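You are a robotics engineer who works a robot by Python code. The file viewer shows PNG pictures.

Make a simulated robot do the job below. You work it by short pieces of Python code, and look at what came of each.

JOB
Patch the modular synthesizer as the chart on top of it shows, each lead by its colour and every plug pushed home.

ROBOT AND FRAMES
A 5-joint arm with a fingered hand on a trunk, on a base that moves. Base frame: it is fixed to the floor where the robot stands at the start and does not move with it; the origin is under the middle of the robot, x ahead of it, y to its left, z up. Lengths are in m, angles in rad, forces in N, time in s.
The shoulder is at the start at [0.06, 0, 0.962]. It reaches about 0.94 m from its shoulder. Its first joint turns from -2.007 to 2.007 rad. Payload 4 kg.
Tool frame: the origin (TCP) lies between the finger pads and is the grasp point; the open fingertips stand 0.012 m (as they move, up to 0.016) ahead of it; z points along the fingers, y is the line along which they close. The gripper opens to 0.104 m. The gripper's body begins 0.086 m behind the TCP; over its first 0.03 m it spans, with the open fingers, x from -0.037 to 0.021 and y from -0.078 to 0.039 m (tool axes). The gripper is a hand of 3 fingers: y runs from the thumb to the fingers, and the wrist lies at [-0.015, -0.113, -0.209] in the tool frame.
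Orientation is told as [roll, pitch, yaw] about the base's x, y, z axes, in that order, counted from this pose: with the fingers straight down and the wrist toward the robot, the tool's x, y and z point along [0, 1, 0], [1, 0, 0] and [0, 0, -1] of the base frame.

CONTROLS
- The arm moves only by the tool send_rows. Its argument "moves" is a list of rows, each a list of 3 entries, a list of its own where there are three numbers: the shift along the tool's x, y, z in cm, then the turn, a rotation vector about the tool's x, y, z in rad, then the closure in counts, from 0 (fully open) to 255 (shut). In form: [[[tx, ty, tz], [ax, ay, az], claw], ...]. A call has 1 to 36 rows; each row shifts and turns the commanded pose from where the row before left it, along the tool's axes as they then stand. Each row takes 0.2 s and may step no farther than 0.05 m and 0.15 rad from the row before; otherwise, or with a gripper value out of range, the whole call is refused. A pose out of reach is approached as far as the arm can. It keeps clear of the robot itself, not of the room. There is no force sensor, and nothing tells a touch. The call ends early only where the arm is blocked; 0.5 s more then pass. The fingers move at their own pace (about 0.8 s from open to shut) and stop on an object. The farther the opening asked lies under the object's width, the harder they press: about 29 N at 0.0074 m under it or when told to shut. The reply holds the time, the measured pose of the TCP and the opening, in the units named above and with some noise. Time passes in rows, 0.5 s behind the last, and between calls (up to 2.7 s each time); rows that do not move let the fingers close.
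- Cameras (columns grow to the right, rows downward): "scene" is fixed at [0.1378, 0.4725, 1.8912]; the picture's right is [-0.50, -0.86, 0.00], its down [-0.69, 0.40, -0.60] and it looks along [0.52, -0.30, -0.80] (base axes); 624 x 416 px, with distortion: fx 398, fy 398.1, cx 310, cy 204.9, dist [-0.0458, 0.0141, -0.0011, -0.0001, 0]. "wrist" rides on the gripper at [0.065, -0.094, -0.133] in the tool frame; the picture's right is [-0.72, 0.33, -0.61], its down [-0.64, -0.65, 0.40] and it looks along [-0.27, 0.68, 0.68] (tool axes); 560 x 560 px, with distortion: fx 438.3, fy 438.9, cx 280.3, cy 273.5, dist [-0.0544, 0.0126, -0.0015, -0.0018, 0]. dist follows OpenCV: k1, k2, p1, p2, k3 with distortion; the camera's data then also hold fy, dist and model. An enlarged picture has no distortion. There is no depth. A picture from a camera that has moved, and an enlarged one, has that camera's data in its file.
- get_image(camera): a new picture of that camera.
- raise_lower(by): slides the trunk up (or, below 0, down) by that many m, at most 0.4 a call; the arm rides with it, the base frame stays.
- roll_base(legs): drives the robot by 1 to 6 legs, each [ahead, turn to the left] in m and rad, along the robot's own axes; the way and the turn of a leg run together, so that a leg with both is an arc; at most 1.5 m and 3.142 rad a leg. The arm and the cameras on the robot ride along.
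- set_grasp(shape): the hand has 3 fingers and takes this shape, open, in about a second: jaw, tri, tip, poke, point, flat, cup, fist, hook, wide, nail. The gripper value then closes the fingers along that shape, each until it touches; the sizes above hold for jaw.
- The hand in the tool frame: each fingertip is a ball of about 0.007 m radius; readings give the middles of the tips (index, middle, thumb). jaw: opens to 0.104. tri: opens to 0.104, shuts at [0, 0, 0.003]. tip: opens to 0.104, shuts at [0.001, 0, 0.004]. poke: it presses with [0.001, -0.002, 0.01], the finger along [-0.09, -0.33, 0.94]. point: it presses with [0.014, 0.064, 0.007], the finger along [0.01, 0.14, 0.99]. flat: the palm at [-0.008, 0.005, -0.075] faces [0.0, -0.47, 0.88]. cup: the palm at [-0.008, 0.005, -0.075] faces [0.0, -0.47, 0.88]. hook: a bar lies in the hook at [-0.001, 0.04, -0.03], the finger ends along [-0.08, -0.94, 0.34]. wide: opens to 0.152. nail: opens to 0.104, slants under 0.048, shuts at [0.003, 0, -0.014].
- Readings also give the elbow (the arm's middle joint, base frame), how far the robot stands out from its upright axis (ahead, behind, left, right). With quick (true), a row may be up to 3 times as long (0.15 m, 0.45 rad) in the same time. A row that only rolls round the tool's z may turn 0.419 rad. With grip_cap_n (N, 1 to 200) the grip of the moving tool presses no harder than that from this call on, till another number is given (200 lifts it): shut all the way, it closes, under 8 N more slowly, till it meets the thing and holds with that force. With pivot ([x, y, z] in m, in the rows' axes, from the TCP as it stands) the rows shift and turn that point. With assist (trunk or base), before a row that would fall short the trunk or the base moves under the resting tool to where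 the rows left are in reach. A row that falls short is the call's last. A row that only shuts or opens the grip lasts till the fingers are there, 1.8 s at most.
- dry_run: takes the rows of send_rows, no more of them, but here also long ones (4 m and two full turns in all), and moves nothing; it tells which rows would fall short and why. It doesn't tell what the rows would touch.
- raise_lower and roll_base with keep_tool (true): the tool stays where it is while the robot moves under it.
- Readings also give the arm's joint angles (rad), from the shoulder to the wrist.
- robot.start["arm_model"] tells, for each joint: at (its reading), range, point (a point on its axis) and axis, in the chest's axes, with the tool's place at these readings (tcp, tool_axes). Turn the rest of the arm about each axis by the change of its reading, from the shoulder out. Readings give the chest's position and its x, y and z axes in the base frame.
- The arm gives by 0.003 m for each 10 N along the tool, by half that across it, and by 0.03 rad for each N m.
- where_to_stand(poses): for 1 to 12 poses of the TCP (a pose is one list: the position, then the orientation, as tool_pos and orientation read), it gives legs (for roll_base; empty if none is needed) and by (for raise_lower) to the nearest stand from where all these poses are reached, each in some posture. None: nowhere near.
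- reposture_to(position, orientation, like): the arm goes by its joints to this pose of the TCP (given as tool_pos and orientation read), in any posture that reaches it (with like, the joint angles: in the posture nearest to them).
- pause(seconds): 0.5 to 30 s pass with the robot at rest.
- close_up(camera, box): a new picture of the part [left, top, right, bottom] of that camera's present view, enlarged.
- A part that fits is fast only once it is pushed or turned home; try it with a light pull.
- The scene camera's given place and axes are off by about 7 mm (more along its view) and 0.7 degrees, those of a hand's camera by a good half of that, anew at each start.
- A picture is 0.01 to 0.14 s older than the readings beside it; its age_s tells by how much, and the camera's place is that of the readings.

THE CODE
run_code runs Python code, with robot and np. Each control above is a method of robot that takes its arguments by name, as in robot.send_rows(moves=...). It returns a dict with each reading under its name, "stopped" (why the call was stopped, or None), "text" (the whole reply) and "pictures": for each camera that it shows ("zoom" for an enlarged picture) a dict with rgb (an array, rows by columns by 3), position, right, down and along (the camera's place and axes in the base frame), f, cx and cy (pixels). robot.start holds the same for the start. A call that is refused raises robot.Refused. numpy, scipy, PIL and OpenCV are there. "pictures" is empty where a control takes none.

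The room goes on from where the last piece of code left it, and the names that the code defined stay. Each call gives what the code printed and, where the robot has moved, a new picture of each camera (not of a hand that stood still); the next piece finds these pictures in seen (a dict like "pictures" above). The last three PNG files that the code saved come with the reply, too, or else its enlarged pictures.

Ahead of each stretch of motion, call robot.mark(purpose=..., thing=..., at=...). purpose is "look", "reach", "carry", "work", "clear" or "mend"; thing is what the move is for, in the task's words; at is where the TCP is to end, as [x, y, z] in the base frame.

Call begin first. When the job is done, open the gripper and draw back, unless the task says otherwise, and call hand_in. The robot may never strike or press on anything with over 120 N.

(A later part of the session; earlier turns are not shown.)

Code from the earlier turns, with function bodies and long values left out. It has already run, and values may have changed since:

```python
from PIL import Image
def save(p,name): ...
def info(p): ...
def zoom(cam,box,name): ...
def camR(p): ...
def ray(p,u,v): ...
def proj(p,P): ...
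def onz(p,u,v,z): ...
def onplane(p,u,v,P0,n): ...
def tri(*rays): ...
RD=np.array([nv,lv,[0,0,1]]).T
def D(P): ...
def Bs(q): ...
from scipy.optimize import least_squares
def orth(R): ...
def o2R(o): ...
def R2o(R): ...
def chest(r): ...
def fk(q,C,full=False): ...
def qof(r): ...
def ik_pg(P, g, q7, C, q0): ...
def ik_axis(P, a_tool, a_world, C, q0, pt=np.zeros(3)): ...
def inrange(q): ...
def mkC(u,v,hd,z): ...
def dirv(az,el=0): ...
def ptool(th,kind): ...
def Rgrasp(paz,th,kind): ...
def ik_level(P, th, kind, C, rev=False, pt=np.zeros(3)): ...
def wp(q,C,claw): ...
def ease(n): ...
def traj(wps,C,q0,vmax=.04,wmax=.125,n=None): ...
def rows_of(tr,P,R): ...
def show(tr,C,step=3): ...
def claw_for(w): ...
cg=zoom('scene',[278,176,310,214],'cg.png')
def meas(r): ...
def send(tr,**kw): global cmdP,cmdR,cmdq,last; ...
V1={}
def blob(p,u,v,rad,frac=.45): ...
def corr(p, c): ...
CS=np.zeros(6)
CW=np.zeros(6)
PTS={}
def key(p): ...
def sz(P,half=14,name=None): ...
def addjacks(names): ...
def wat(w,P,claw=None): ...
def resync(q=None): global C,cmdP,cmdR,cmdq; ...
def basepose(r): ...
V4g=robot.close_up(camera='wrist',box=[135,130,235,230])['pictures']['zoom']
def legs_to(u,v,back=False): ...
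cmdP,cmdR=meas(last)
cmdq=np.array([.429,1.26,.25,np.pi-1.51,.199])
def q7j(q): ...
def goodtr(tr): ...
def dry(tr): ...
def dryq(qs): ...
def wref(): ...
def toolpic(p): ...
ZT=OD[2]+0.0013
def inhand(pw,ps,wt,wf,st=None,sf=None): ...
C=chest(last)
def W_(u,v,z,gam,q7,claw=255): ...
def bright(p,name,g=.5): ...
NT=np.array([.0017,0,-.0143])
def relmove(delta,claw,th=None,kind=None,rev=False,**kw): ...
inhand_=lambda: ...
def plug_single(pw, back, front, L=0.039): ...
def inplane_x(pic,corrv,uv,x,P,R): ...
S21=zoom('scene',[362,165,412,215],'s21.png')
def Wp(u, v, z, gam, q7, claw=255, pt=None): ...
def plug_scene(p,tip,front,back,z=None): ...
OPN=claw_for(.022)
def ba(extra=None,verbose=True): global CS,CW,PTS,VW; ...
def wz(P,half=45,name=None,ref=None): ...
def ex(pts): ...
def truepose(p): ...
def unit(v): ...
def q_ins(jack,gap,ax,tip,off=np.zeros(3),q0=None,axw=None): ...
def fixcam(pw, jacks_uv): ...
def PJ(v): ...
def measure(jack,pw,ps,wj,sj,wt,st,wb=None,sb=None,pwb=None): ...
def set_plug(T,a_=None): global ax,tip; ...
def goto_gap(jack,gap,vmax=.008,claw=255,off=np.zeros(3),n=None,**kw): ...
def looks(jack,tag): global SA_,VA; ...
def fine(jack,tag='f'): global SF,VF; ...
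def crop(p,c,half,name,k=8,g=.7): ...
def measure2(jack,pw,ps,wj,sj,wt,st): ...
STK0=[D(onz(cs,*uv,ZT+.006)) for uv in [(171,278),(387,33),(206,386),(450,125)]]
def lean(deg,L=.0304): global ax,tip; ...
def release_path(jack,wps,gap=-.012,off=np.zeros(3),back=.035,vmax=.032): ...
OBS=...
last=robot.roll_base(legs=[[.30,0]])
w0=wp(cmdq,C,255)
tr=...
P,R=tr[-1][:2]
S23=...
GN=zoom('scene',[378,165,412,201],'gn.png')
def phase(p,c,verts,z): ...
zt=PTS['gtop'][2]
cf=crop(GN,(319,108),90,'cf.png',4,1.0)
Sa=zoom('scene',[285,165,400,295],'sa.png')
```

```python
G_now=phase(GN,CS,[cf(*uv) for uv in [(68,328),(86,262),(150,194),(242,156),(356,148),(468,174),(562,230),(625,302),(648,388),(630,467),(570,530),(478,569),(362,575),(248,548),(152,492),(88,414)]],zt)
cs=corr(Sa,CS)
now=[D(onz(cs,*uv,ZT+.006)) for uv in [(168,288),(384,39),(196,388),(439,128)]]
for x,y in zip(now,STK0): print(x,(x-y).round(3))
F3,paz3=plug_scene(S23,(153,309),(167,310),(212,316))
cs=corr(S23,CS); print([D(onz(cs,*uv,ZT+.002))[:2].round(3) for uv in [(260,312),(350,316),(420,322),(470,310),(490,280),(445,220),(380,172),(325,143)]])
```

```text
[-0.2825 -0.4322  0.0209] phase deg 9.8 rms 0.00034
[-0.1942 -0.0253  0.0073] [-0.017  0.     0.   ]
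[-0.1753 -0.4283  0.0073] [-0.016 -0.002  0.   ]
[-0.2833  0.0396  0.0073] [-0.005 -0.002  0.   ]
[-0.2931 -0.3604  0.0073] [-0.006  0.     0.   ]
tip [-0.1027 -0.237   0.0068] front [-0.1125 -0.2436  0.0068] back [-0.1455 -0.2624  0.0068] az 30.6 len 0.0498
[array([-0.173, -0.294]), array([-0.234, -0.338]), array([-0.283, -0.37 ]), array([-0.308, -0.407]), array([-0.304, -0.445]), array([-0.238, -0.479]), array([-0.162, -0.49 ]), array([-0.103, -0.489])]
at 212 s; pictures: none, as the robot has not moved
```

```python
resync()
robot.mark(purpose='clear',thing='red lead, laid before its jacks',at=[float(x) for x in cmdP+[0,0,.08]])
w0=wp(cmdq,C,OPN)
tr=[(cmdP,cmdR,claw_for(.014),cmdq),(cmdP,cmdR,OPN,cmdq)]
tr+=traj([w0,Wp(-.095,-.452,.08,13,-2.25,OPN),Wp(-.23,-.41,.19,35,-1.3,claw_for(.07))],C,cmdq,vmax=.03,wmax=.125); show(tr,C)
if dry(tr) and goodtr(tr):
    r=send(tr)
    last=robot.set_grasp(shape='jaw'); print(last['opening'])
    Sa=zoom('scene',[290,135,420,235],'sa.png')
```

```text
tcp [-0.0866 -0.4652  0.0203] wrist [-0.1254 -0.4104  0.2491] cam [-0.1756 -0.4737  0.1712] q [-1.11  1.5   0.77  0.7  -2.35] 220
tcp [-0.0866 -0.4633  0.0416] wrist [-0.1274 -0.4074  0.2698] cam [-0.1781 -0.4692  0.1911] q [-1.11  1.42  0.85  0.67 -2.31] 201
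tcp [-0.1033 -0.4553  0.1126] wrist [-0.1569 -0.3923  0.3363] cam [-0.2107 -0.4407  0.2505] q [-1.12  1.16  1.2   0.48 -2.07] 192
tcp [-0.1482 -0.441   0.1589] wrist [-0.2173 -0.3717  0.3764] cam [-0.2679 -0.3991  0.28  ] q [-1.11  0.92  1.57  0.23 -1.76] 153
tcp [-0.1999 -0.4271  0.178 ] wrist [-0.2843 -0.3538  0.3887] cam [-0.3228 -0.3598  0.2834] q [-1.09  0.76  1.86 -0.03 -1.46] 108
tcp [-0.2282 -0.4205  0.1803] wrist [-0.3207 -0.3453  0.3868] cam [-0.3496 -0.3407  0.2785] q [-1.07  0.71  2.   -0.17 -1.3 ] 83
every row is in reach
stopped None t 216.6 tcp [-0.2284 -0.4226  0.1812] err mm [-0.3 -2.1  0.9] rot [ 0.001 -0.    -0.001] open 0.0703
0.095
at 218 s; pictures: scene, wrist, sa.png
```

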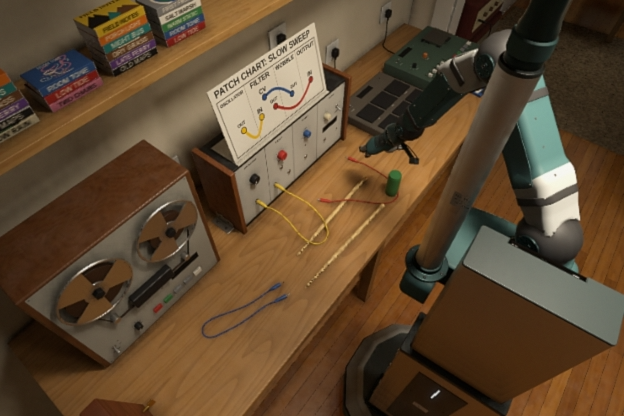

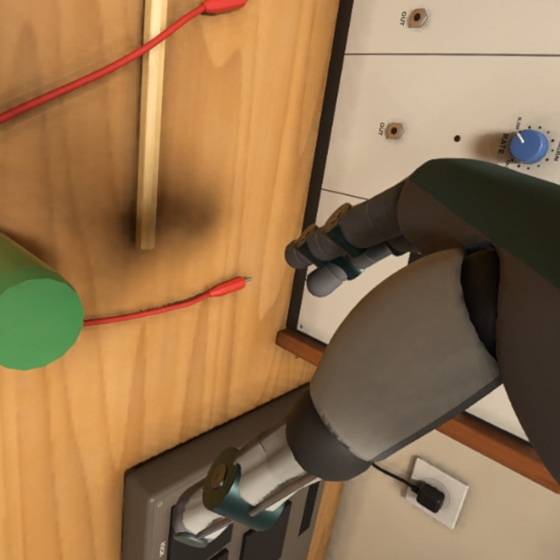

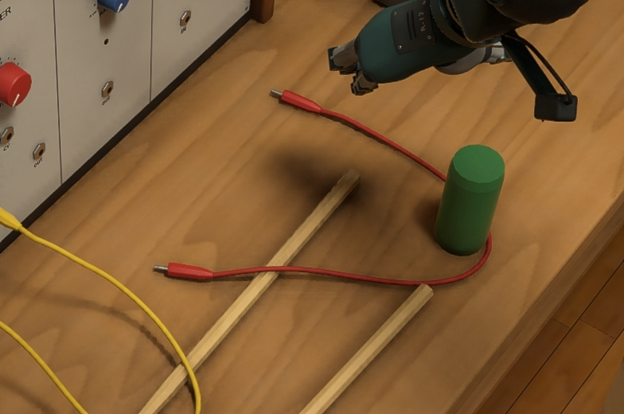

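```python
THc=np.radians(28)
Gc=Bs([G_now[0],G_now[1],.074])
qg,paz,e=ik_level(Gc,THc,'A',C,pt=ptool(THc,'A')*.003); print(qg,np.degrees(paz),e)
wg=wp(qg,C,claw_for(.07)); w0=wp(cmdq,C,claw_for(.095)); Pg,Rg=fk(qg,C)
wm=wg.copy(); wm[:3]=Pg+[0,0,.05]-Rg[:,2]*.015; wm[3:5]=wg[3:5]+(w0[3:5]-wg[3:5])*.15
tr=traj([w0,wm,wg],C,cmdq,vmax=.022,wmax=.11); show(tr,C,2)
robot.mark(purpose='reach',thing='green cylinder',at=[float(x) for x in Pg])
if dry(tr) and goodtr(tr):
    r=send(tr)
    Vc=zoom('wrist',[130,210,410,490],'vc.png'); Sc_=sz(Gc,20,'sc.png')
```

```text
[-0.9778  0.9783  2.092  -0.717  -0.7236] -88.09266774723606 2.4105883724470124e-09
tcp [-0.2314 -0.4203  0.1799] wrist [-0.3249 -0.345   0.386 ] cam [-0.3522 -0.3386  0.2773] q [-1.07  0.7   2.01 -0.19 -1.27] 25
tcp [-0.2488 -0.4195  0.1756] wrist [-0.3476 -0.3433  0.3788] cam [-0.3653 -0.3277  0.2691] q [-1.05  0.69  2.08 -0.29 -1.13] 45
tcp [-0.2698 -0.4192  0.1624] wrist [-0.3757 -0.3415  0.3614] cam [-0.3793 -0.3158  0.2522] q [-1.02  0.71  2.16 -0.44 -0.96] 69
tcp [-0.2832 -0.423   0.1323] wrist [-0.3963 -0.3433  0.3265] cam [-0.3849 -0.3102  0.2199] q [-0.99  0.79  2.18 -0.6  -0.8 ] 83
tcp [-0.2837 -0.4275  0.0934] wrist [-0.3996 -0.3467  0.2855] cam [-0.3821 -0.3113  0.1804] q [-0.98  0.92  2.13 -0.69 -0.73] 83
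tcp [-0.2826 -0.4292  0.074 ] wrist [-0.3989 -0.3481  0.2658] cam [-0.3805 -0.3125  0.1609] q [-0.98  0.98  2.09 -0.72 -0.72] 83
every row is in reach
stopped None t 220.4 tcp [-0.2832 -0.4314  0.0724] err mm [-0.6 -2.2 -1.6] rot [0.003 0.003 0.001] open 0.0729
at 220 s; pictures: scene, wrist, vc.png, sc.png
```

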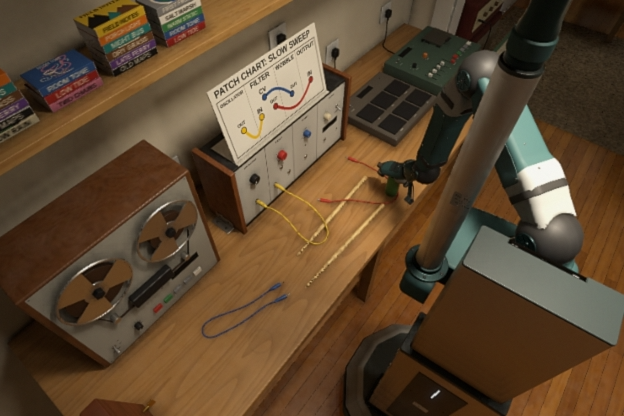

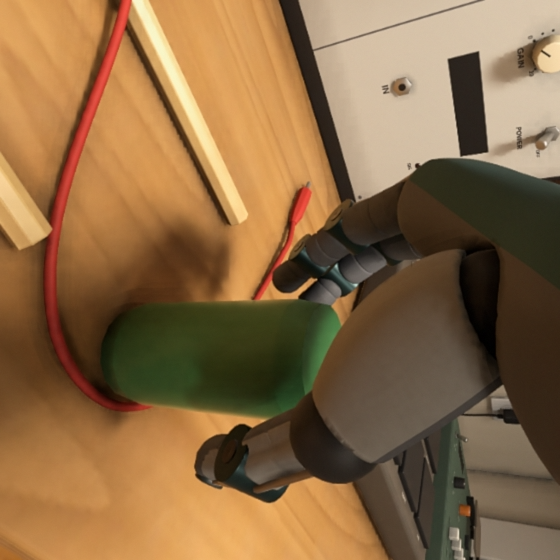

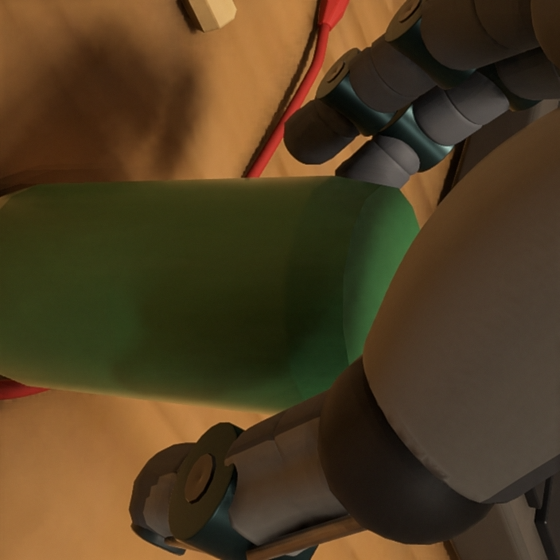

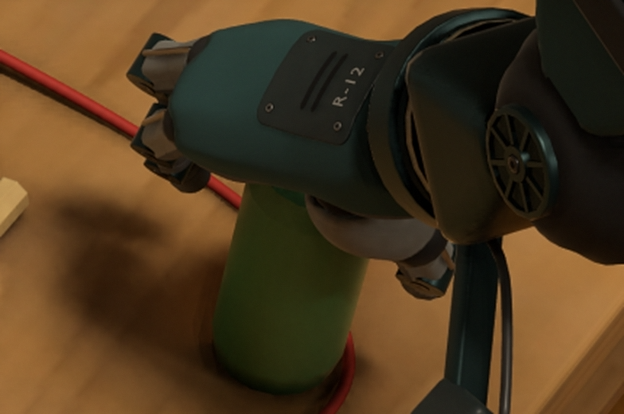

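```python
r=send([(cmdP,cmdR,255,cmdq)]*4,grip_cap_n=9); print(r['fingertips'])
Vc=zoom('wrist',[90,210,370,490],'vc.png')
wa=wp(cmdq,C,255); ZG=D(cmdP)[2]; d0=D(cmdP)
tr=traj([wa,wat(wa,Bs(d0+[0,0,.035])),wat(wa,Bs([-.20,-.27,ZG+.08])),wat(wa,Bs([-.135,-.145,ZG+.08])),wat(wa,Bs([-.105,-.122,ZG+.05]))],C,cmdq,vmax=.028); print(len(tr)); show(tr,C)
robot.mark(purpose='carry',thing='green cylinder, back beside its old place',at=[float(x) for x in Bs([-.064,-.132,ZG])])
ok=dry(tr) and goodtr(tr)
```

```text
stopped None t 222.8 tcp [-0.2833 -0.4313  0.0725] err mm [-0.7 -2.1 -1.5] rot [ 0.004 -0.     0.001] open 0.0346
[[0.0062, 0.0226, 0.0036], [-0.0106, 0.0217, 0.0041], [-0.0001, -0.0299, 0.0032]]
18
tcp [-0.2813 -0.4266  0.1165] wrist [-0.398  -0.3462  0.3083] cam [-0.3799 -0.3105  0.2034] q [-0.98  0.85  2.16 -0.65 -0.72] 255
tcp [-0.2464 -0.3593  0.1443] wrist [-0.3738 -0.2973  0.3361] cam [-0.3612 -0.2593  0.2312] q [-1.13  0.76  2.19 -0.6  -0.72] 255
tcp [-0.2082 -0.2858  0.1536] wrist [-0.3438 -0.2446  0.3454] cam [-0.3374 -0.2051  0.2405] q [-1.29  0.75  2.15 -0.55 -0.72] 255
tcp [-0.1712 -0.2111  0.154 ] wrist [-0.3114 -0.1904  0.3458] cam [-0.3109 -0.1504  0.2409] q [-1.44  0.78  2.07 -0.49 -0.72] 255
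tcp [-0.1311 -0.1402  0.1527] wrist [-0.2728 -0.1373  0.3446] cam [-0.2773 -0.0975  0.2397] q [-1.57  0.83  1.93 -0.41 -0.72] 255
tcp [-0.105 -0.122  0.124] wrist [-0.2467 -0.1229  0.3158] cam [-0.2523 -0.0832  0.2109] q [-1.59  0.94  1.8  -0.39 -0.72] 255
every row is in reach
at 223 s; pictures: scene, wrist, vc.png
```

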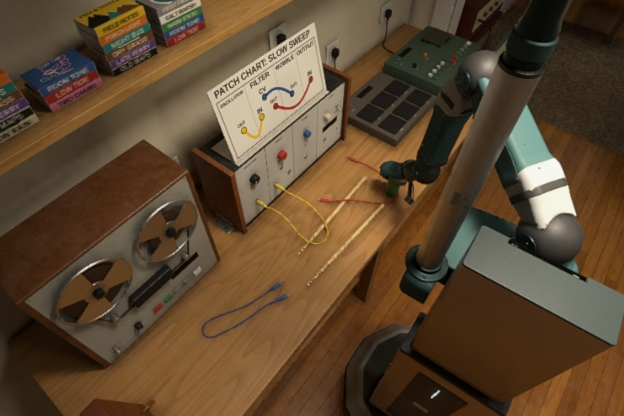

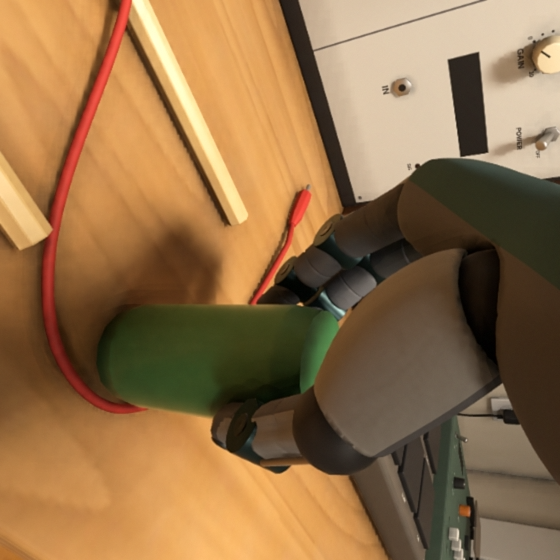

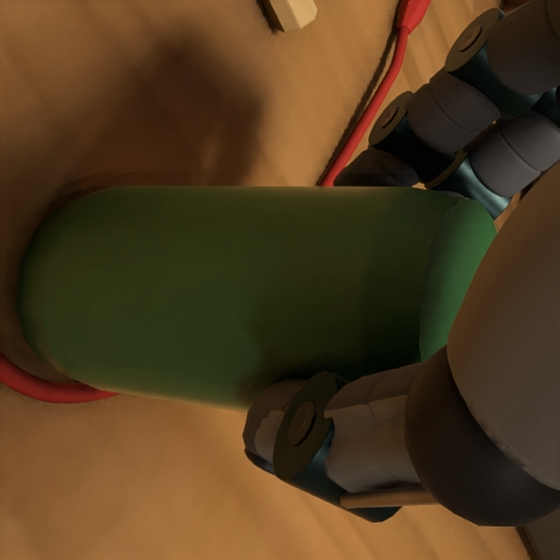

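```python
if ok:
    r=send(tr); print(r['fingertips'])
    Vc=wref(); Sc_=zoom('scene',[240,150,360,260],'sc.png')
```

```text
stopped None t 226.8 tcp [-0.1058 -0.124   0.1241] err mm [-0.8 -2.   0.1] rot [ 0.001 -0.     0.001] open 0.0358
[[0.0062, 0.0226, 0.0036], [-0.011, 0.0207, 0.0032], [-0.0001, -0.0299, 0.0032]]
at 227 s; pictures: scene, wrist, sc.png
```

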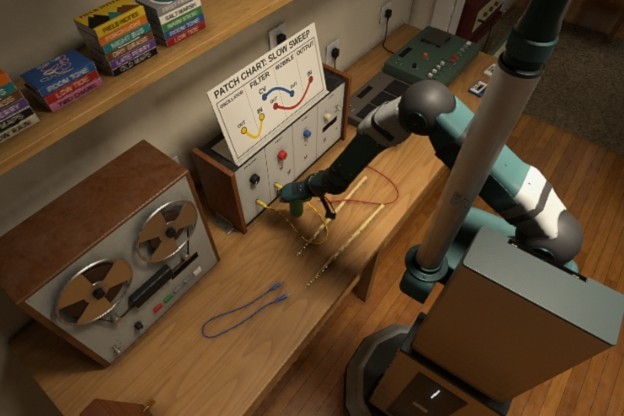

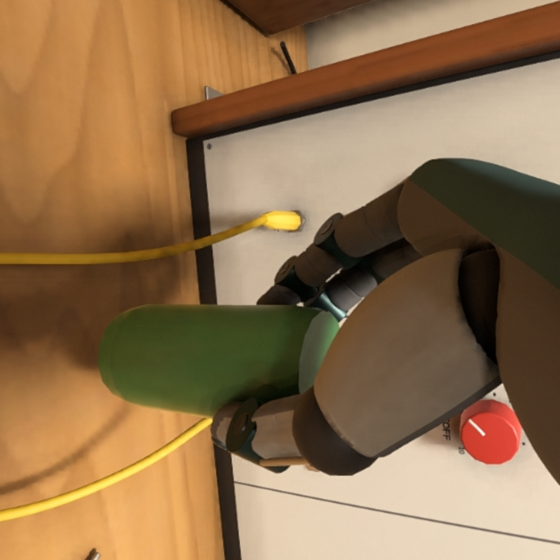

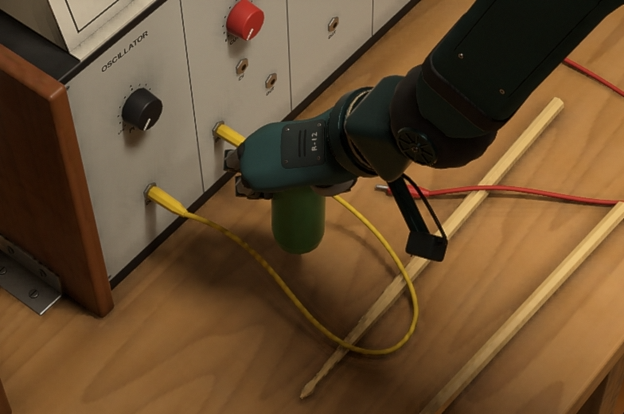

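```python
def curve3d(pw,wpts,ps,spts):
    cw=corr(pw,CW); cs=corr(ps,CS); sp=np.array(spts,float); t=np.linspace(0,len(sp)-1,300); dense=np.c_[np.interp(t,range(len(sp)),sp[:,0]),np.interp(t,range(len(sp)),sp[:,1])]
    out=[]
    for uv in wpts:
        rw=ray(cw,*uv); best=min((tri(rw,ray(cs,*s_)) for s_ in dense),key=lambda x:x[1][0]); out.append(D(best[0])); print(D(best[0]),best[1])
    return np.array(out)
Y_in=curve3d(Vc,[(0,516),(60,499),(120,475),(170,448),(208,424)],Sa,[(20,228),(33,238),(50,247),(85,267),(120,285),(150,315),(175,348),(190,375),(198,410)])
Y_osc=curve3d(Vc,[(0,259),(80,259),(160,251),(210,240),(262,221)],Sc_,[(186,213),(205,220),(235,240),(262,262),(285,292),(310,320),(340,341)])
# cylinder axis from its outline
cw=corr(Vc,CW); cs=corr(Sc_,CS)
def f(x):
    res=[]
    for c,uvs in ((cw,[(160,305),(260,305),(150,405),(200,413)]),(cs,[(271,205),(272,225),(326,205),(324,225)])):
        for uv in uvs:
            o,d=ray(c,*uv); n=unit(np.cross(d,[0,0,1])); res.append(abs((np.r_[x[:2],0]-o)@n)-x[2])
    return res
s=least_squares(f,[*cmdP[:2],.022]); print('axis',D([*s.x[:2],0])[:2],'r',s.x[2],s.fun.round(4),'cmd',D(cmdP))
CYO=np.r_[s.x[:2]-cmdP[:2],0]
```

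```text
[-0.1471 -0.1937  0.0016] [0.0002, 0.0002]
[-0.1329 -0.1878  0.0254] [0.0, 0.0]
[ 0.2185 -0.4118 -0.3576] [0.0, 0.0]
[-0.1353 -0.1522  0.0973] [0.0001, 0.0001]
[-0.1498 -0.1344  0.1273] [0.0001, 0.0001]
[-0.1507 -0.079   0.0306] [0.0001, 0.0001]
[-0.1239 -0.0809  0.0439] [0.0, 0.0]
[-0.0969 -0.0796  0.0653] [0.0, 0.0]
[-0.0733 -0.0755  0.0768] [0.0001, 0.0001]
[-0.0397 -0.0659  0.088 ] [0.0, 0.0]
axis [-0.1073 -0.1259] r 0.022125202566740994 [ 0.0001 -0.0008 -0.0008 -0.0001  0.0002  0.0004  0.0015 -0.0005] cmd [-0.105 -0.122  0.124]
at 227 s; pictures: none, as the robot has not moved
```

```python
from scipy.optimize import brentq
zprof=lambda u: np.interp(u,[-.18,-.15,-.124,-.097,-.073,-.04,0],[.018,.03,.044,.064,.076,.0845,.085])
def onprof(c,uv):
    o,d=ray(c,*uv); t=brentq(lambda t: D(o+d*t)[2]-zprof(D(o+d*t)[0]),.02,2.0); return D(o+d*t)
print('wrist',[onprof(cw,uv).round(3) for uv in [(0,516),(60,499),(120,475),(170,448),(208,424)]])
print('scene',[onprof(corr(Sa,CS),uv).round(3) for uv in [(20,228),(33,238),(50,247),(85,267),(120,285),(150,315),(175,348)]])
```

```text
wrist [array([-0.16 , -0.181,  0.026]), array([-0.14 , -0.182,  0.036]), array([-0.118, -0.179,  0.049]), array([-0.099, -0.173,  0.062]), array([-0.081, -0.166,  0.072])]
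scene [array([-0.033, -0.154,  0.085]), array([-0.047, -0.153,  0.083]), array([-0.061, -0.157,  0.079]), array([-0.09 , -0.166,  0.068]), array([-0.114, -0.179,  0.051]), array([-0.143, -0.182,  0.034]), array([-0.173, -0.176,  0.021])]
at 227 s; pictures: none, as the robot has not moved
```

```python
wa=wp(cmdq,C,255)
def cy(u,v,dz): return wat(wa,Bs([u,v,ZG+dz])-CYO)
tr=traj([wa,cy(-.082,-.128,.022),cy(-.073,-.135,.007),cy(-.072,-.152,.005)],C,cmdq,vmax=.012)
tr+=traj([cy(-.072,-.152,.005),cy(-.069,-.141,.0035),cy(-.068,-.140,-.001)],C,tr[-1][3],n=4)
print(len(tr))
if dry(tr) and goodtr(tr):
    r=send(tr); print(r['fingertips'])
    Vc=wref(); Sc_=zoom('scene',[255,170,330,235],'sc.png'); zoom('wrist',[60,240,380,560],'vc.png')
```

```text
12
every row is in reach
stopped None t 229.6 tcp [-0.0661 -0.1376  0.0729] err mm [-0.4 -1.5 -0.1] rot [0.003 0.002 0.004] open 0.0345
[[0.0062, 0.0226, 0.0036], [-0.0113, 0.0209, 0.004], [-0.0001, -0.0299, 0.0032]]
at 230 s; pictures: scene, wrist, sc.png, vc.png
```

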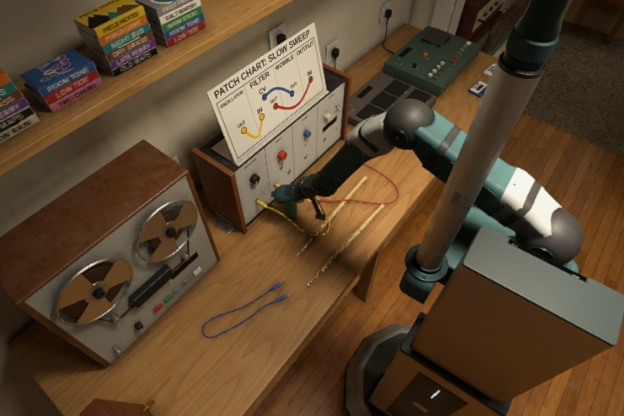

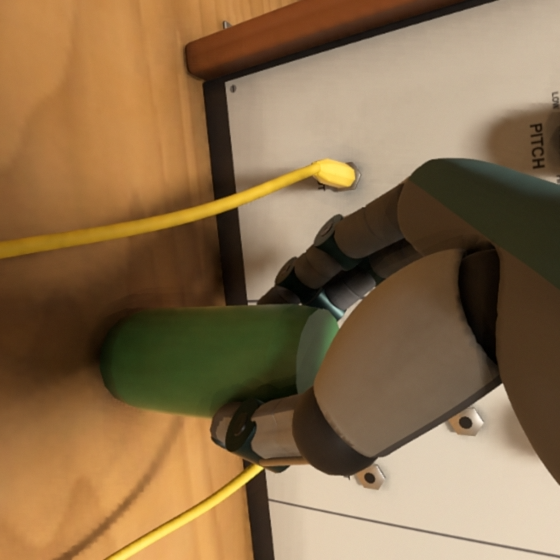

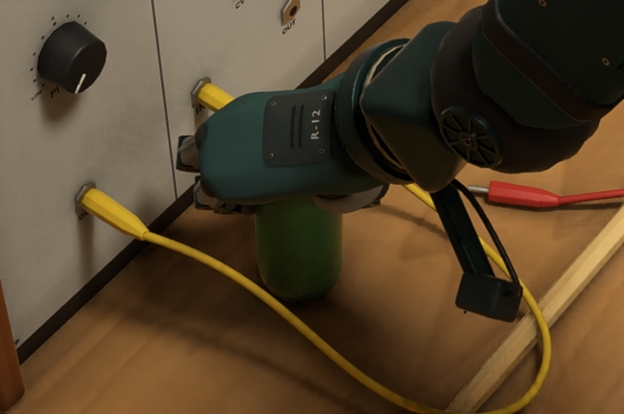

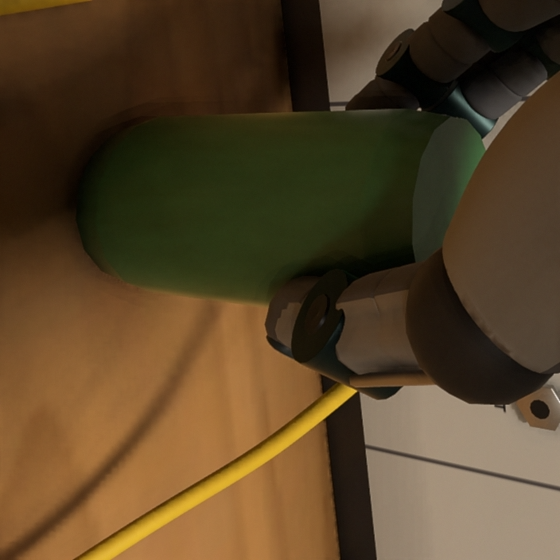

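```python
robot.mark(purpose='clear',thing='green cylinder, set down',at=[float(x) for x in Bs([-.17,-.19,.17])])
oc=claw_for(.062); w0=wp(cmdq,C,oc)
tr=[(cmdP,cmdR,claw_for(.04),cmdq),(cmdP,cmdR,claw_for(.05),cmdq),(cmdP,cmdR,oc,cmdq)]
w1=wat(w0,cmdP+RD@np.array([-.006,.005,.045])); w2_=np.r_[Bs([-.155,-.19,.16]),w0[3],.1,claw_for(.08)]
tr+=traj([w0,w1,w2_],C,cmdq,vmax=.026,wmax=.12); show(tr,C,2)
if dry(tr) and goodtr(tr):
    r=send(tr)
    last=robot.set_grasp(shape='nail'); print(last['opening'])
    Sc_=zoom('scene',[250,165,350,240],'sc.png')
```

```text
tcp [-0.0657 -0.1361  0.073 ] wrist [-0.2073 -0.1331  0.2648] cam [-0.2118 -0.0933  0.1599] q [-1.57  1.13  1.57 -0.35 -0.72] 132
tcp [-0.066  -0.1352  0.0789] wrist [-0.2077 -0.1324  0.2707] cam [-0.2123 -0.0926  0.1658] q [-1.57  1.11  1.58 -0.34 -0.72] 102
tcp [-0.07   -0.1317  0.1124] wrist [-0.2117 -0.1298  0.3042] cam [-0.2165 -0.09    0.1993] q [-1.57  1.02  1.64 -0.31 -0.72] 102
tcp [-0.0936 -0.1386  0.1441] wrist [-0.234  -0.1397  0.3369] cam [-0.2338 -0.0887  0.2369] q [-1.56  0.91  1.77 -0.33 -0.57] 94
tcp [-0.1137 -0.1536  0.154 ] wrist [-0.2535 -0.1576  0.3471] cam [-0.2432 -0.0933  0.2557] q [-1.52  0.85  1.86 -0.36 -0.36] 83
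tcp [-0.1324 -0.1694  0.1584] wrist [-0.2732 -0.1757  0.3507] cam [-0.2499 -0.1018  0.2695] q [-1.48  0.81  1.94 -0.4  -0.16] 72
tcp [-0.1481 -0.1836  0.1599] wrist [-0.291  -0.191   0.3506] cam [-0.2549 -0.1122  0.2792] q [-1.44  0.79  2.   -0.44  0.02] 63
tcp [-0.155 -0.19   0.16 ] wrist [-0.2992 -0.1975  0.3498] cam [-0.2571 -0.1178  0.2829] q [-1.42  0.78  2.03 -0.46  0.1 ] 58
every row is in reach
stopped None t 233.9 tcp [-0.1553 -0.1905  0.1598] err mm [-0.3 -0.5 -0.2] rot [-0.004  0.     0.001] open 0.0816
0.0974
at 235 s; pictures: scene, wrist, sc.png
```

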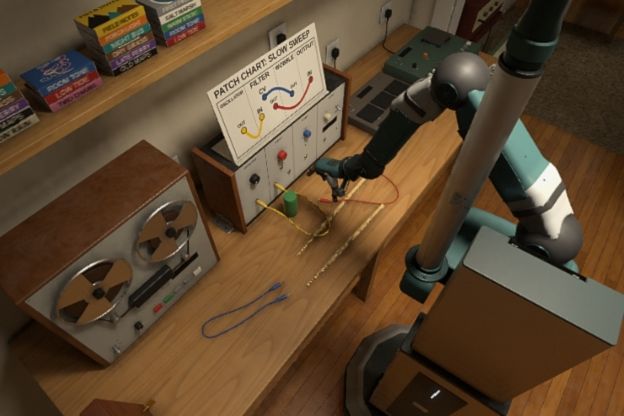

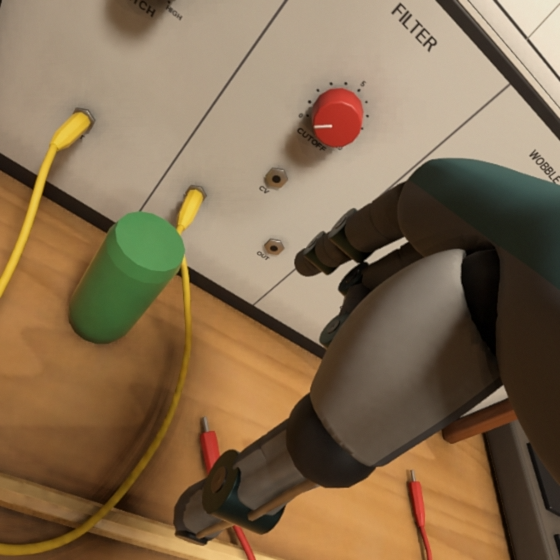

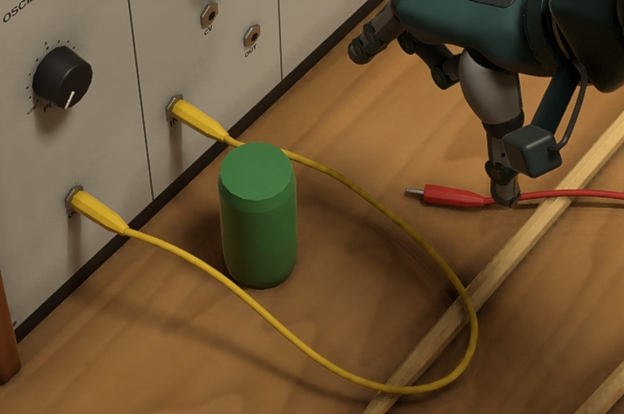

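```python
GN=sz(Bs([-.068,-.14,.07]),14,'gn.png'); Vr=zoom('wrist',[160,395,280,515],'vr.png'); Sz=sz(Bs([-.125,-.25,.006]),11,'sz.png')
addjacks(['fcv','fout'])
save(GN,'gn.png'); save(Vr,'vr.png'); save(Sz,'sz.png')
```

```text
fcv [280.3 280.9] [280.8 285.6] dia mm 5.95
fout [279.5 280.3] [280.2 284.2] dia mm 5.44
at 240 s; pictures: gn.png, vr.png, sz.png
```

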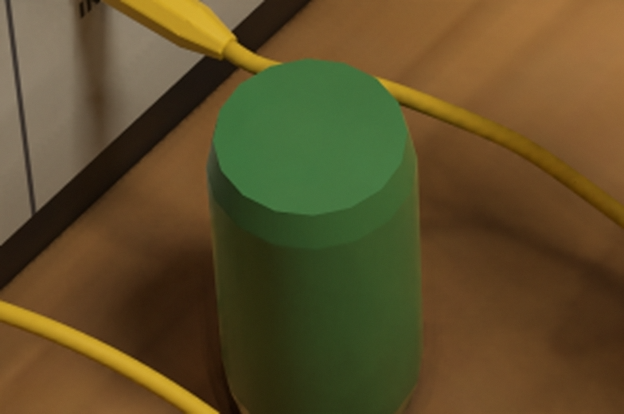

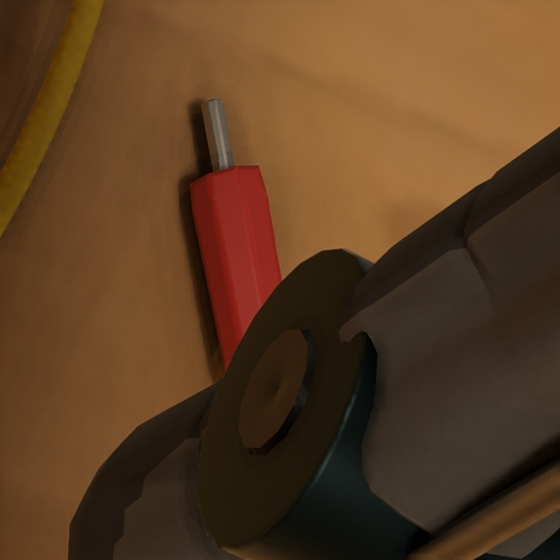

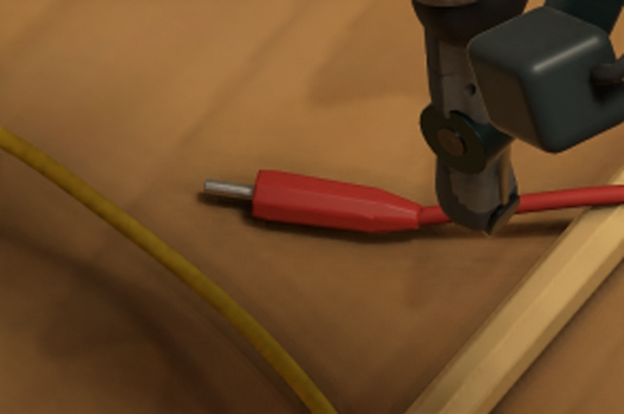

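```python
Gn=D(onz(corr(GN,CS),311,136,zt)); Go=D(onz(corr(cg,CS),311,118,zt)); print('cylinder',Gn,'orig',Go,'dist',np.linalg.norm(Gn-Go))
OBS+=[('r3t','w',Vr,211,101,.001),('r3t','s',Sz,205,187,.0003),('r3f','w',Vr,225,174,.0012),('r3f','s',Sz,256,193,.0003)]
ba(ex,verbose=False)
F3,paz3=plug_scene(Sz,(205,187),(256,193),(419,215)); print(D(PTS['r3f']))
TH=np.radians(34)
G3=PTS['r3f']-dirv(paz3)*.0205
qp,paz,e=ik_level(G3+[0,0,.04],TH,'B',C,pt=NT); print(np.degrees(paz))
tr=traj([wp(cmdq,C,claw_for(.09)),Wp(-.135,-.245,.095,45,.65,OPN),wp(qp,C,OPN)],C,cmdq,vmax=.024,wmax=.11); show(tr,C,2)
robot.mark(purpose='reach',thing='plug of the red lead for FILTER OUT',at=[float(x) for x in G3])
if dry(tr) and goodtr(tr):
    r=send(tr); print(r['fingertips'])
    V25=wz(G3,70); bright(V25,'v25.png',.7); S25=sz(G3+[0,0,.015],14,'s25.png')
```

```text
cylinder [-0.0693 -0.1397  0.0962] orig [-0.0549 -0.1762  0.0962] dist 0.03929390413554186
cost 22.6 CS [ 0.0002 -0.0014  0.0023  0.0073 -0.0018 -0.0064] CW [-0.0019  0.0022  0.0036  0.0017  0.0085 -0.0047] sdW [0.0006 0.0007 0.0011 0.0019 0.0018 0.0018]
big []
tip [-0.1031 -0.2386  0.0068] front [-0.1133 -0.2446  0.0068] back [-0.1461 -0.2632  0.0068] az 29.8 len 0.0495
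[-0.1131 -0.2446  0.0069]
41.72030793582021
tcp [-0.1538 -0.1929  0.1579] wrist [-0.2984 -0.2003  0.3474] cam [-0.2544 -0.1204  0.2819] q [-1.42  0.79  2.02 -0.46  0.12] 45
tcp [-0.1477 -0.2078  0.1442] wrist [-0.2946 -0.2144  0.332 ] cam [-0.2402 -0.135   0.2742] q [-1.39  0.84  1.99 -0.47  0.25] 103
tcp [-0.1404 -0.2248  0.1208] wrist [-0.2911 -0.2304  0.3056] cam [-0.2237 -0.1542  0.258 ] q [-1.35  0.92  1.94 -0.5   0.42] 164
tcp [-0.1336 -0.2386  0.0909] wrist [-0.2888 -0.2433  0.2719] cam [-0.2093 -0.1731  0.2348] q [-1.32  1.01  1.87 -0.53  0.6 ] 198
tcp [-0.1281 -0.2477  0.0543] wrist [-0.2928 -0.2506  0.2267] cam [-0.2027 -0.1885  0.2015] q [-1.3   1.14  1.8  -0.61  0.77] 201
tcp [-0.126  -0.2504  0.0341] wrist [-0.2982 -0.2519  0.1991] cam [-0.2038 -0.1938  0.1807] q [-1.3   1.21  1.77 -0.68  0.84] 201
every row is in reach
stopped None t 243.0 tcp [-0.127 -0.253  0.033] err mm [-1.  -2.7 -1.1] rot [-0.004  0.001  0.001] open 0.0219
[[0.0029, 0.0183, -0.0136], [-0.0088, -0.0029, -0.0482], [0.0018, -0.0193, -0.0153]]
at 243 s; pictures: scene, wrist, v25.png, s25.png
```

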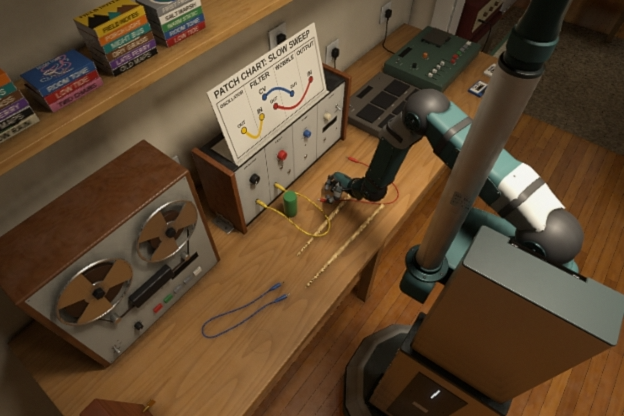

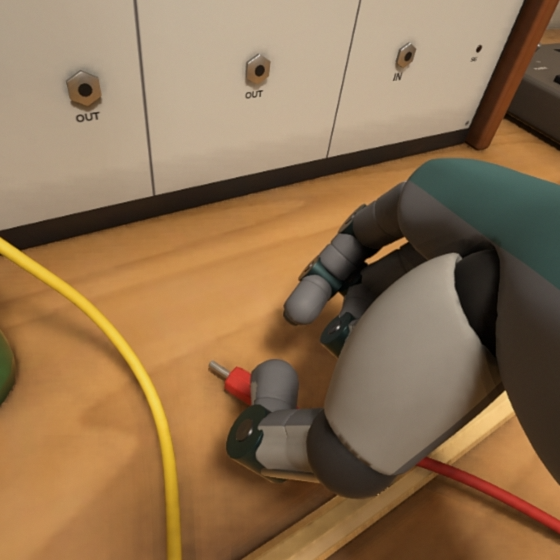

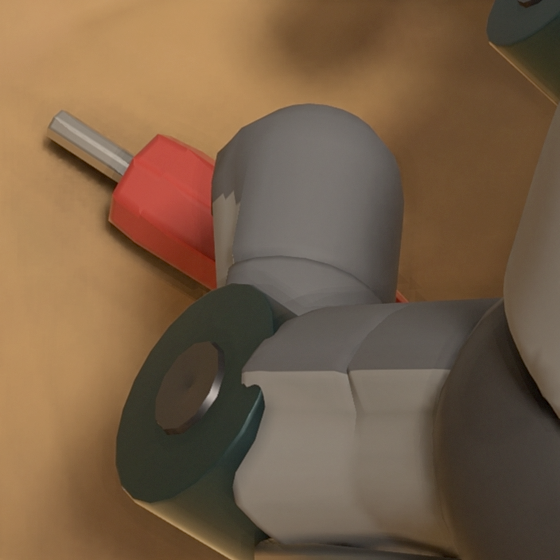

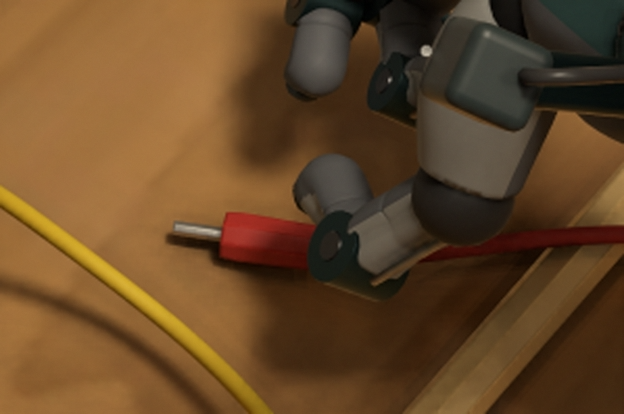

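```python
print([type(x) for x in OBS[-1]], len(OBS))
addjacks(['fout','wout','oin'])
OBS.append(('r3t','w',V25,55,124,.001))
OBS.append(('r3f','w',V25,133,175,.001))
ba(ex)
print(D(PTS['r3f']),D(PTS['r3t']))
P,R=truepose(V25)
print('tool err',(P-cmdP).round(4))
G3=PTS['r3f']-dirv(paz3)*.0205; G3[2]=ZT+.0053
print('delta',(G3-(P+R@NT)).round(4), D(G3), D(P+R@NT))
bright(V25,'v25.png')
Image.fromarray(robot.get_image(camera='scene')['pictures']['scene']['rgb']).resize((1248,832),Image.BICUBIC).save('sc.png')
bright(robot.get_image(camera='wrist')['pictures']['wrist'],'wr.png',.7)
```

```text
[<class 'str'>, <class 'str'>, <class 'dict'>, <class 'int'>, <class 'int'>, <class 'float'>] 81
fout [282.2 282.6] [297.3 274.3] dia mm 7.6
wout [280.3 282.1] [295.3 272.5] dia mm 6.51
oin [277.4 282.7] [290.7 274.2] dia mm 5.89
cost 24.8 CS [ 0.0005 -0.001   0.0024  0.0075 -0.0019 -0.0062] CW [-0.002   0.0022  0.0036  0.0014  0.0086 -0.0048] sdW [0.0006 0.0007 0.001  0.0018 0.0017 0.0018]
big []
fcv [ 0.006  -0.1888  0.135 ] [0.9 0.5 0.9]
fin [ 0.0054 -0.1529  0.0851] [0.9 0.5 0.9]
fout [ 0.0065 -0.2248  0.085 ] [0.9 0.5 0.9]
oin [ 0.0096 -0.4248  0.0849] [0.9 0.7 1. ]
osc [ 0.0041 -0.0649  0.085 ] [1.  0.6 0.9]
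wout [ 0.0079 -0.3148  0.085 ] [0.8 0.6 0.9]
panel yaw 0.38135703211969796
[-0.113  -0.2446  0.0068] [-0.1029 -0.2394  0.0065]
tool err [ 0.0016 -0.0037 -0.0003]
delta [-0.0014  0.0037 -0.04  ] [-0.1308 -0.2548  0.0066] [-0.1308 -0.2587  0.0466]
at 243 s; pictures: v25.png, sc.png, wr.png
```

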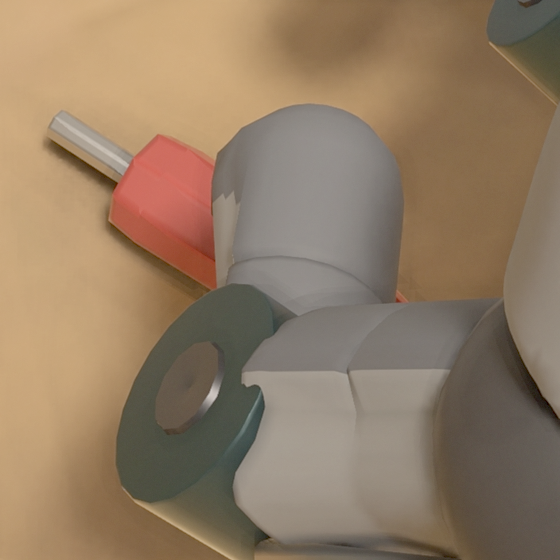

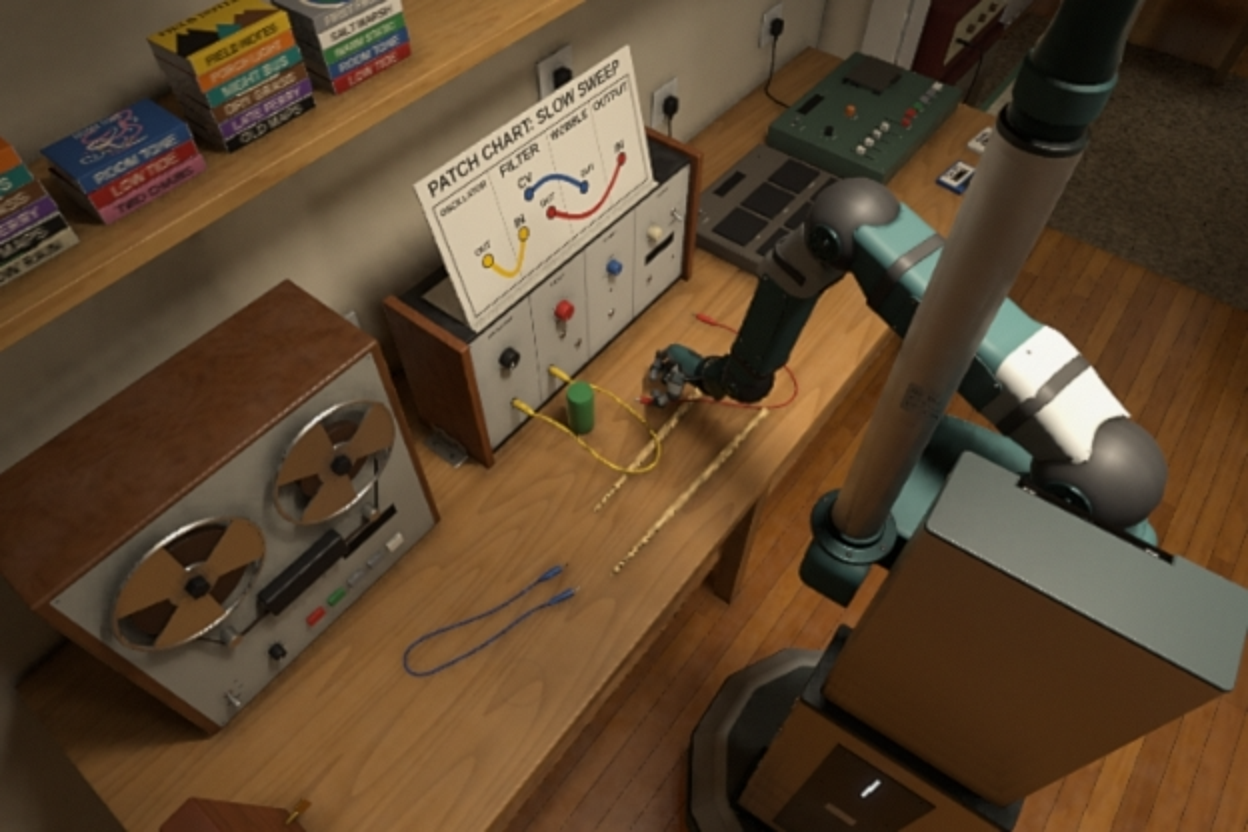

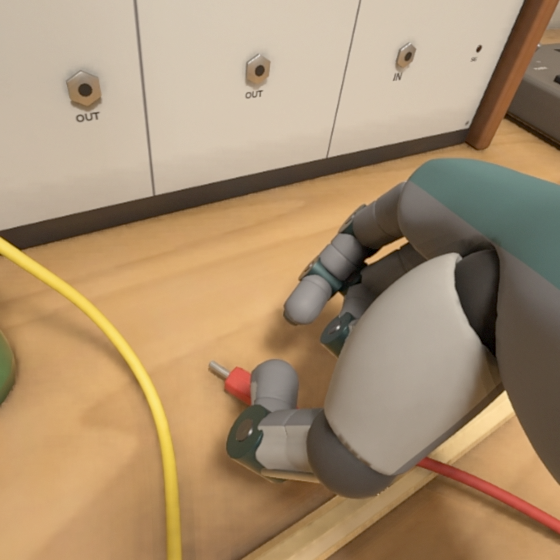

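```python
tr=relmove(G3-(P+R@NT),OPN,TH,'B',False,vmax=.012)
print(len(tr),goodtr(tr)); dry(tr)
robot.mark(purpose='reach',thing='red plug for FILTER OUT',at=[float(x) for x in tr[-1][0]])
send(tr)
V26=wz(G3,70,'v26.png'); bright(V26,'v26.png',.7)
S26=sz(G3,20,'s26.png')
print(last['opening'] if 'opening' in last else last.keys())
```

```text
5 True
every row is in reach
stopped None t 244.3 tcp [-0.1266 -0.2505 -0.0062] err mm [-0.6 -4.1 -0.3] rot [-0.005  0.005  0.004] open 0.022
0.022
at 244 s; pictures: scene, wrist, v26.png, s26.png
```

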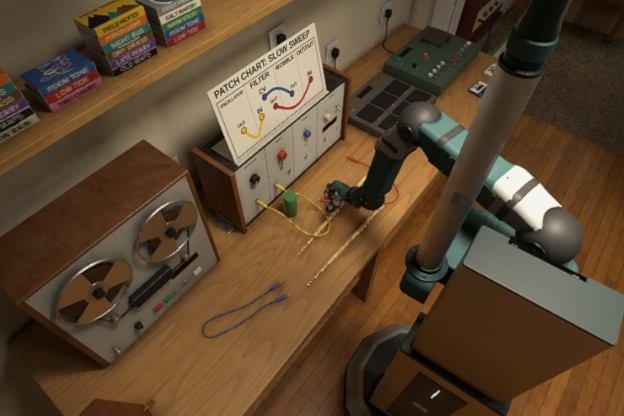

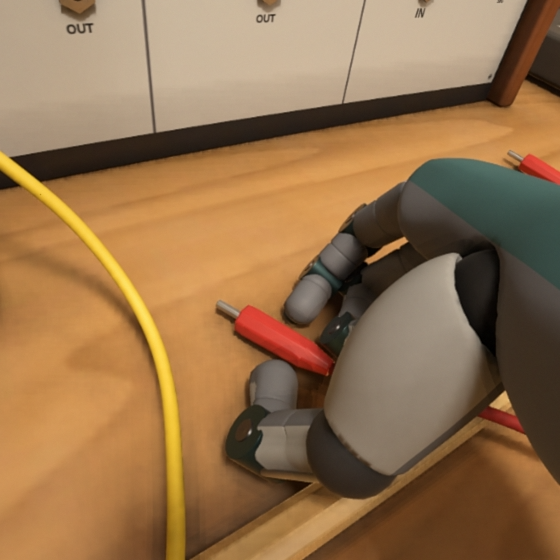

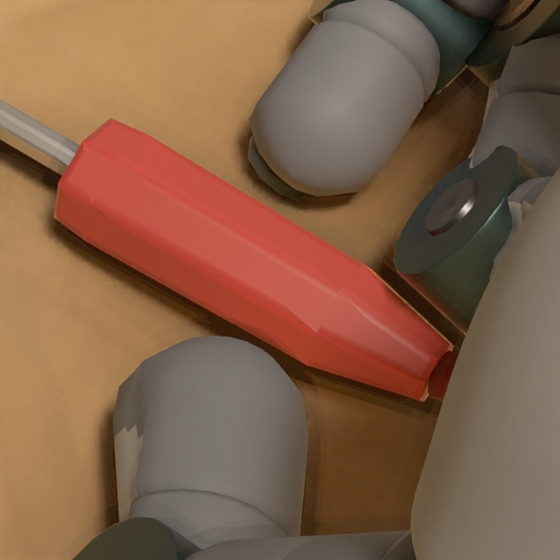

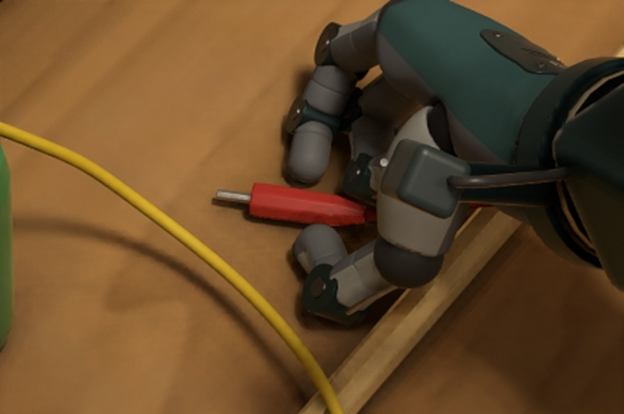

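```python
send([(cmdP,cmdR,255,cmdq)]*2,grip_cap_n=5)
V27=wz(G3,70,'v27.png'); bright(V27,'v27.png',.7)
S27=sz(G3,20,'s27.png')
```

```text
stopped None t 245.2 tcp [-0.1255 -0.2497 -0.0057] err mm [ 0.5 -3.3  0.2] rot [-0.007  0.005  0.003] open 0.0109
at 245 s; pictures: scene, wrist, v27.png, s27.png
```

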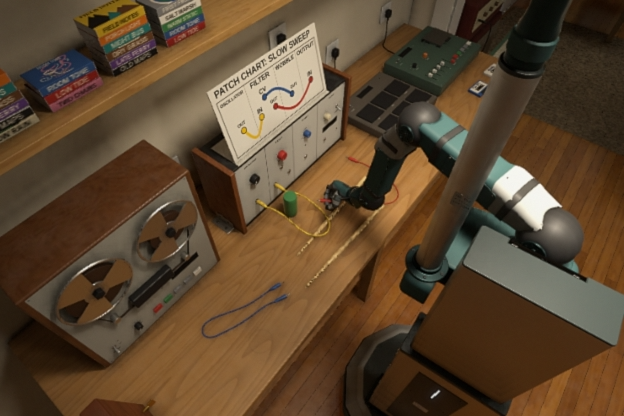

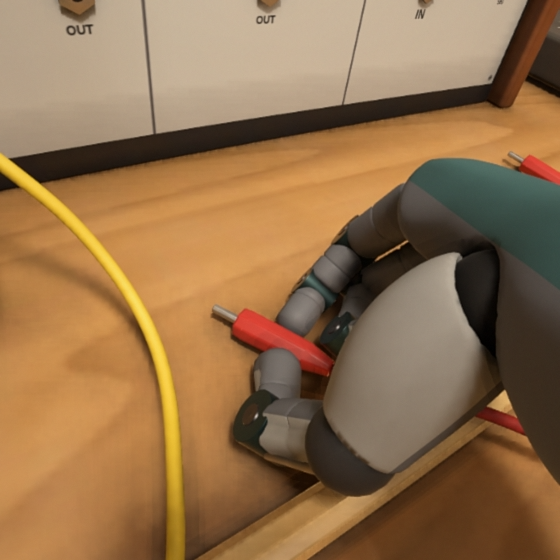

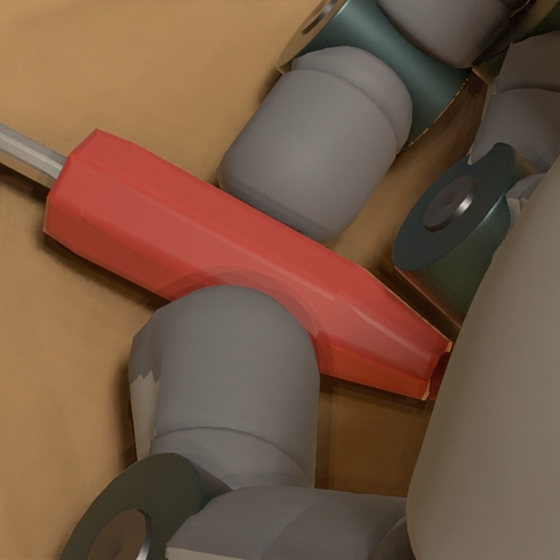

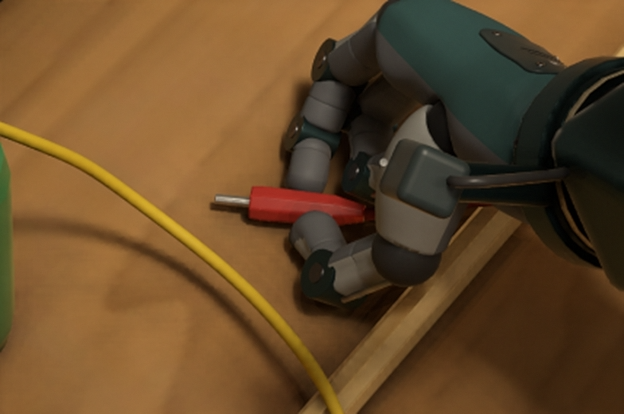

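```python
ax=unit(np.array([.85,.02,.525])); tip=np.array([.029,-.001,.005])
qi=q_ins('fout',0.015,ax,tip)
print(qi)
qi=qi[0] if isinstance(qi,tuple) else qi
qh=q_ins('fout',-0.015,ax,tip); qh=qh[0] if isinstance(qh,tuple) else qh
for nm,q in (('now',cmdq),('pre',qi),('home',qh)):
    o=fk(q,C); P,R=o[0],o[1]
    print(nm,np.round(q,2),'pinch',D(P+R@NT).round(3),'cam',D(P+R@np.array([.065,-.094,-.133])).round(3),'thumb',D(P+R@np.array([0,-.045,-.035])).round(3),'thumbbase',D(P+R@np.array([0,-.068,-.09])).round(3),'wrist',D(P+R@np.array([-.015,-.113,-.209])).round(3))
    print('  ax',(RD.T@(R@ax)).round(3),'tool x',(RD.T@R[:,0]).round(2),'y',(RD.T@R[:,1]).round(2),'z',(RD.T@R[:,2]).round(2))
```

```text
[-1.3746  1.188   1.3576  0.1446  1.7518]
now [-1.3   1.32  1.68 -0.71  0.84] pinch [-0.131 -0.251  0.007] cam [-0.204 -0.19   0.141] thumb [-0.171 -0.226  0.023] thumbbase [-0.209 -0.23   0.069] wrist [-0.298 -0.249  0.159]
  ax [0.755 0.655 0.04 ] tool x [0.62 0.56 0.56] y [ 0.67 -0.74  0.  ] z [ 0.41  0.37 -0.83]
pre [-1.37  1.19  1.36  0.14  1.75] pinch [-0.042 -0.228  0.086] cam [-0.052 -0.235  0.249] thumb [-0.055 -0.203  0.126] thumbbase [-0.085 -0.214  0.177] wrist [-0.16  -0.237  0.278]
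  ax [ 1.     0.016 -0.   ] tool x [ 0.86 -0.29  0.43] y [ 0.03 -0.8  -0.6 ] z [ 0.52  0.53 -0.67]
home [-1.38  1.26  1.2   0.24  1.76] pinch [-0.012 -0.228  0.086] cam [-0.022 -0.235  0.249] thumb [-0.025 -0.202  0.126] thumbbase [-0.055 -0.213  0.177] wrist [-0.13  -0.237  0.277]
  ax [ 1.     0.016 -0.   ] tool x [ 0.86 -0.29  0.43] y [ 0.03 -0.79 -0.61] z [ 0.52  0.53 -0.67]
at 245 s; pictures: none, as the robot has not moved
```

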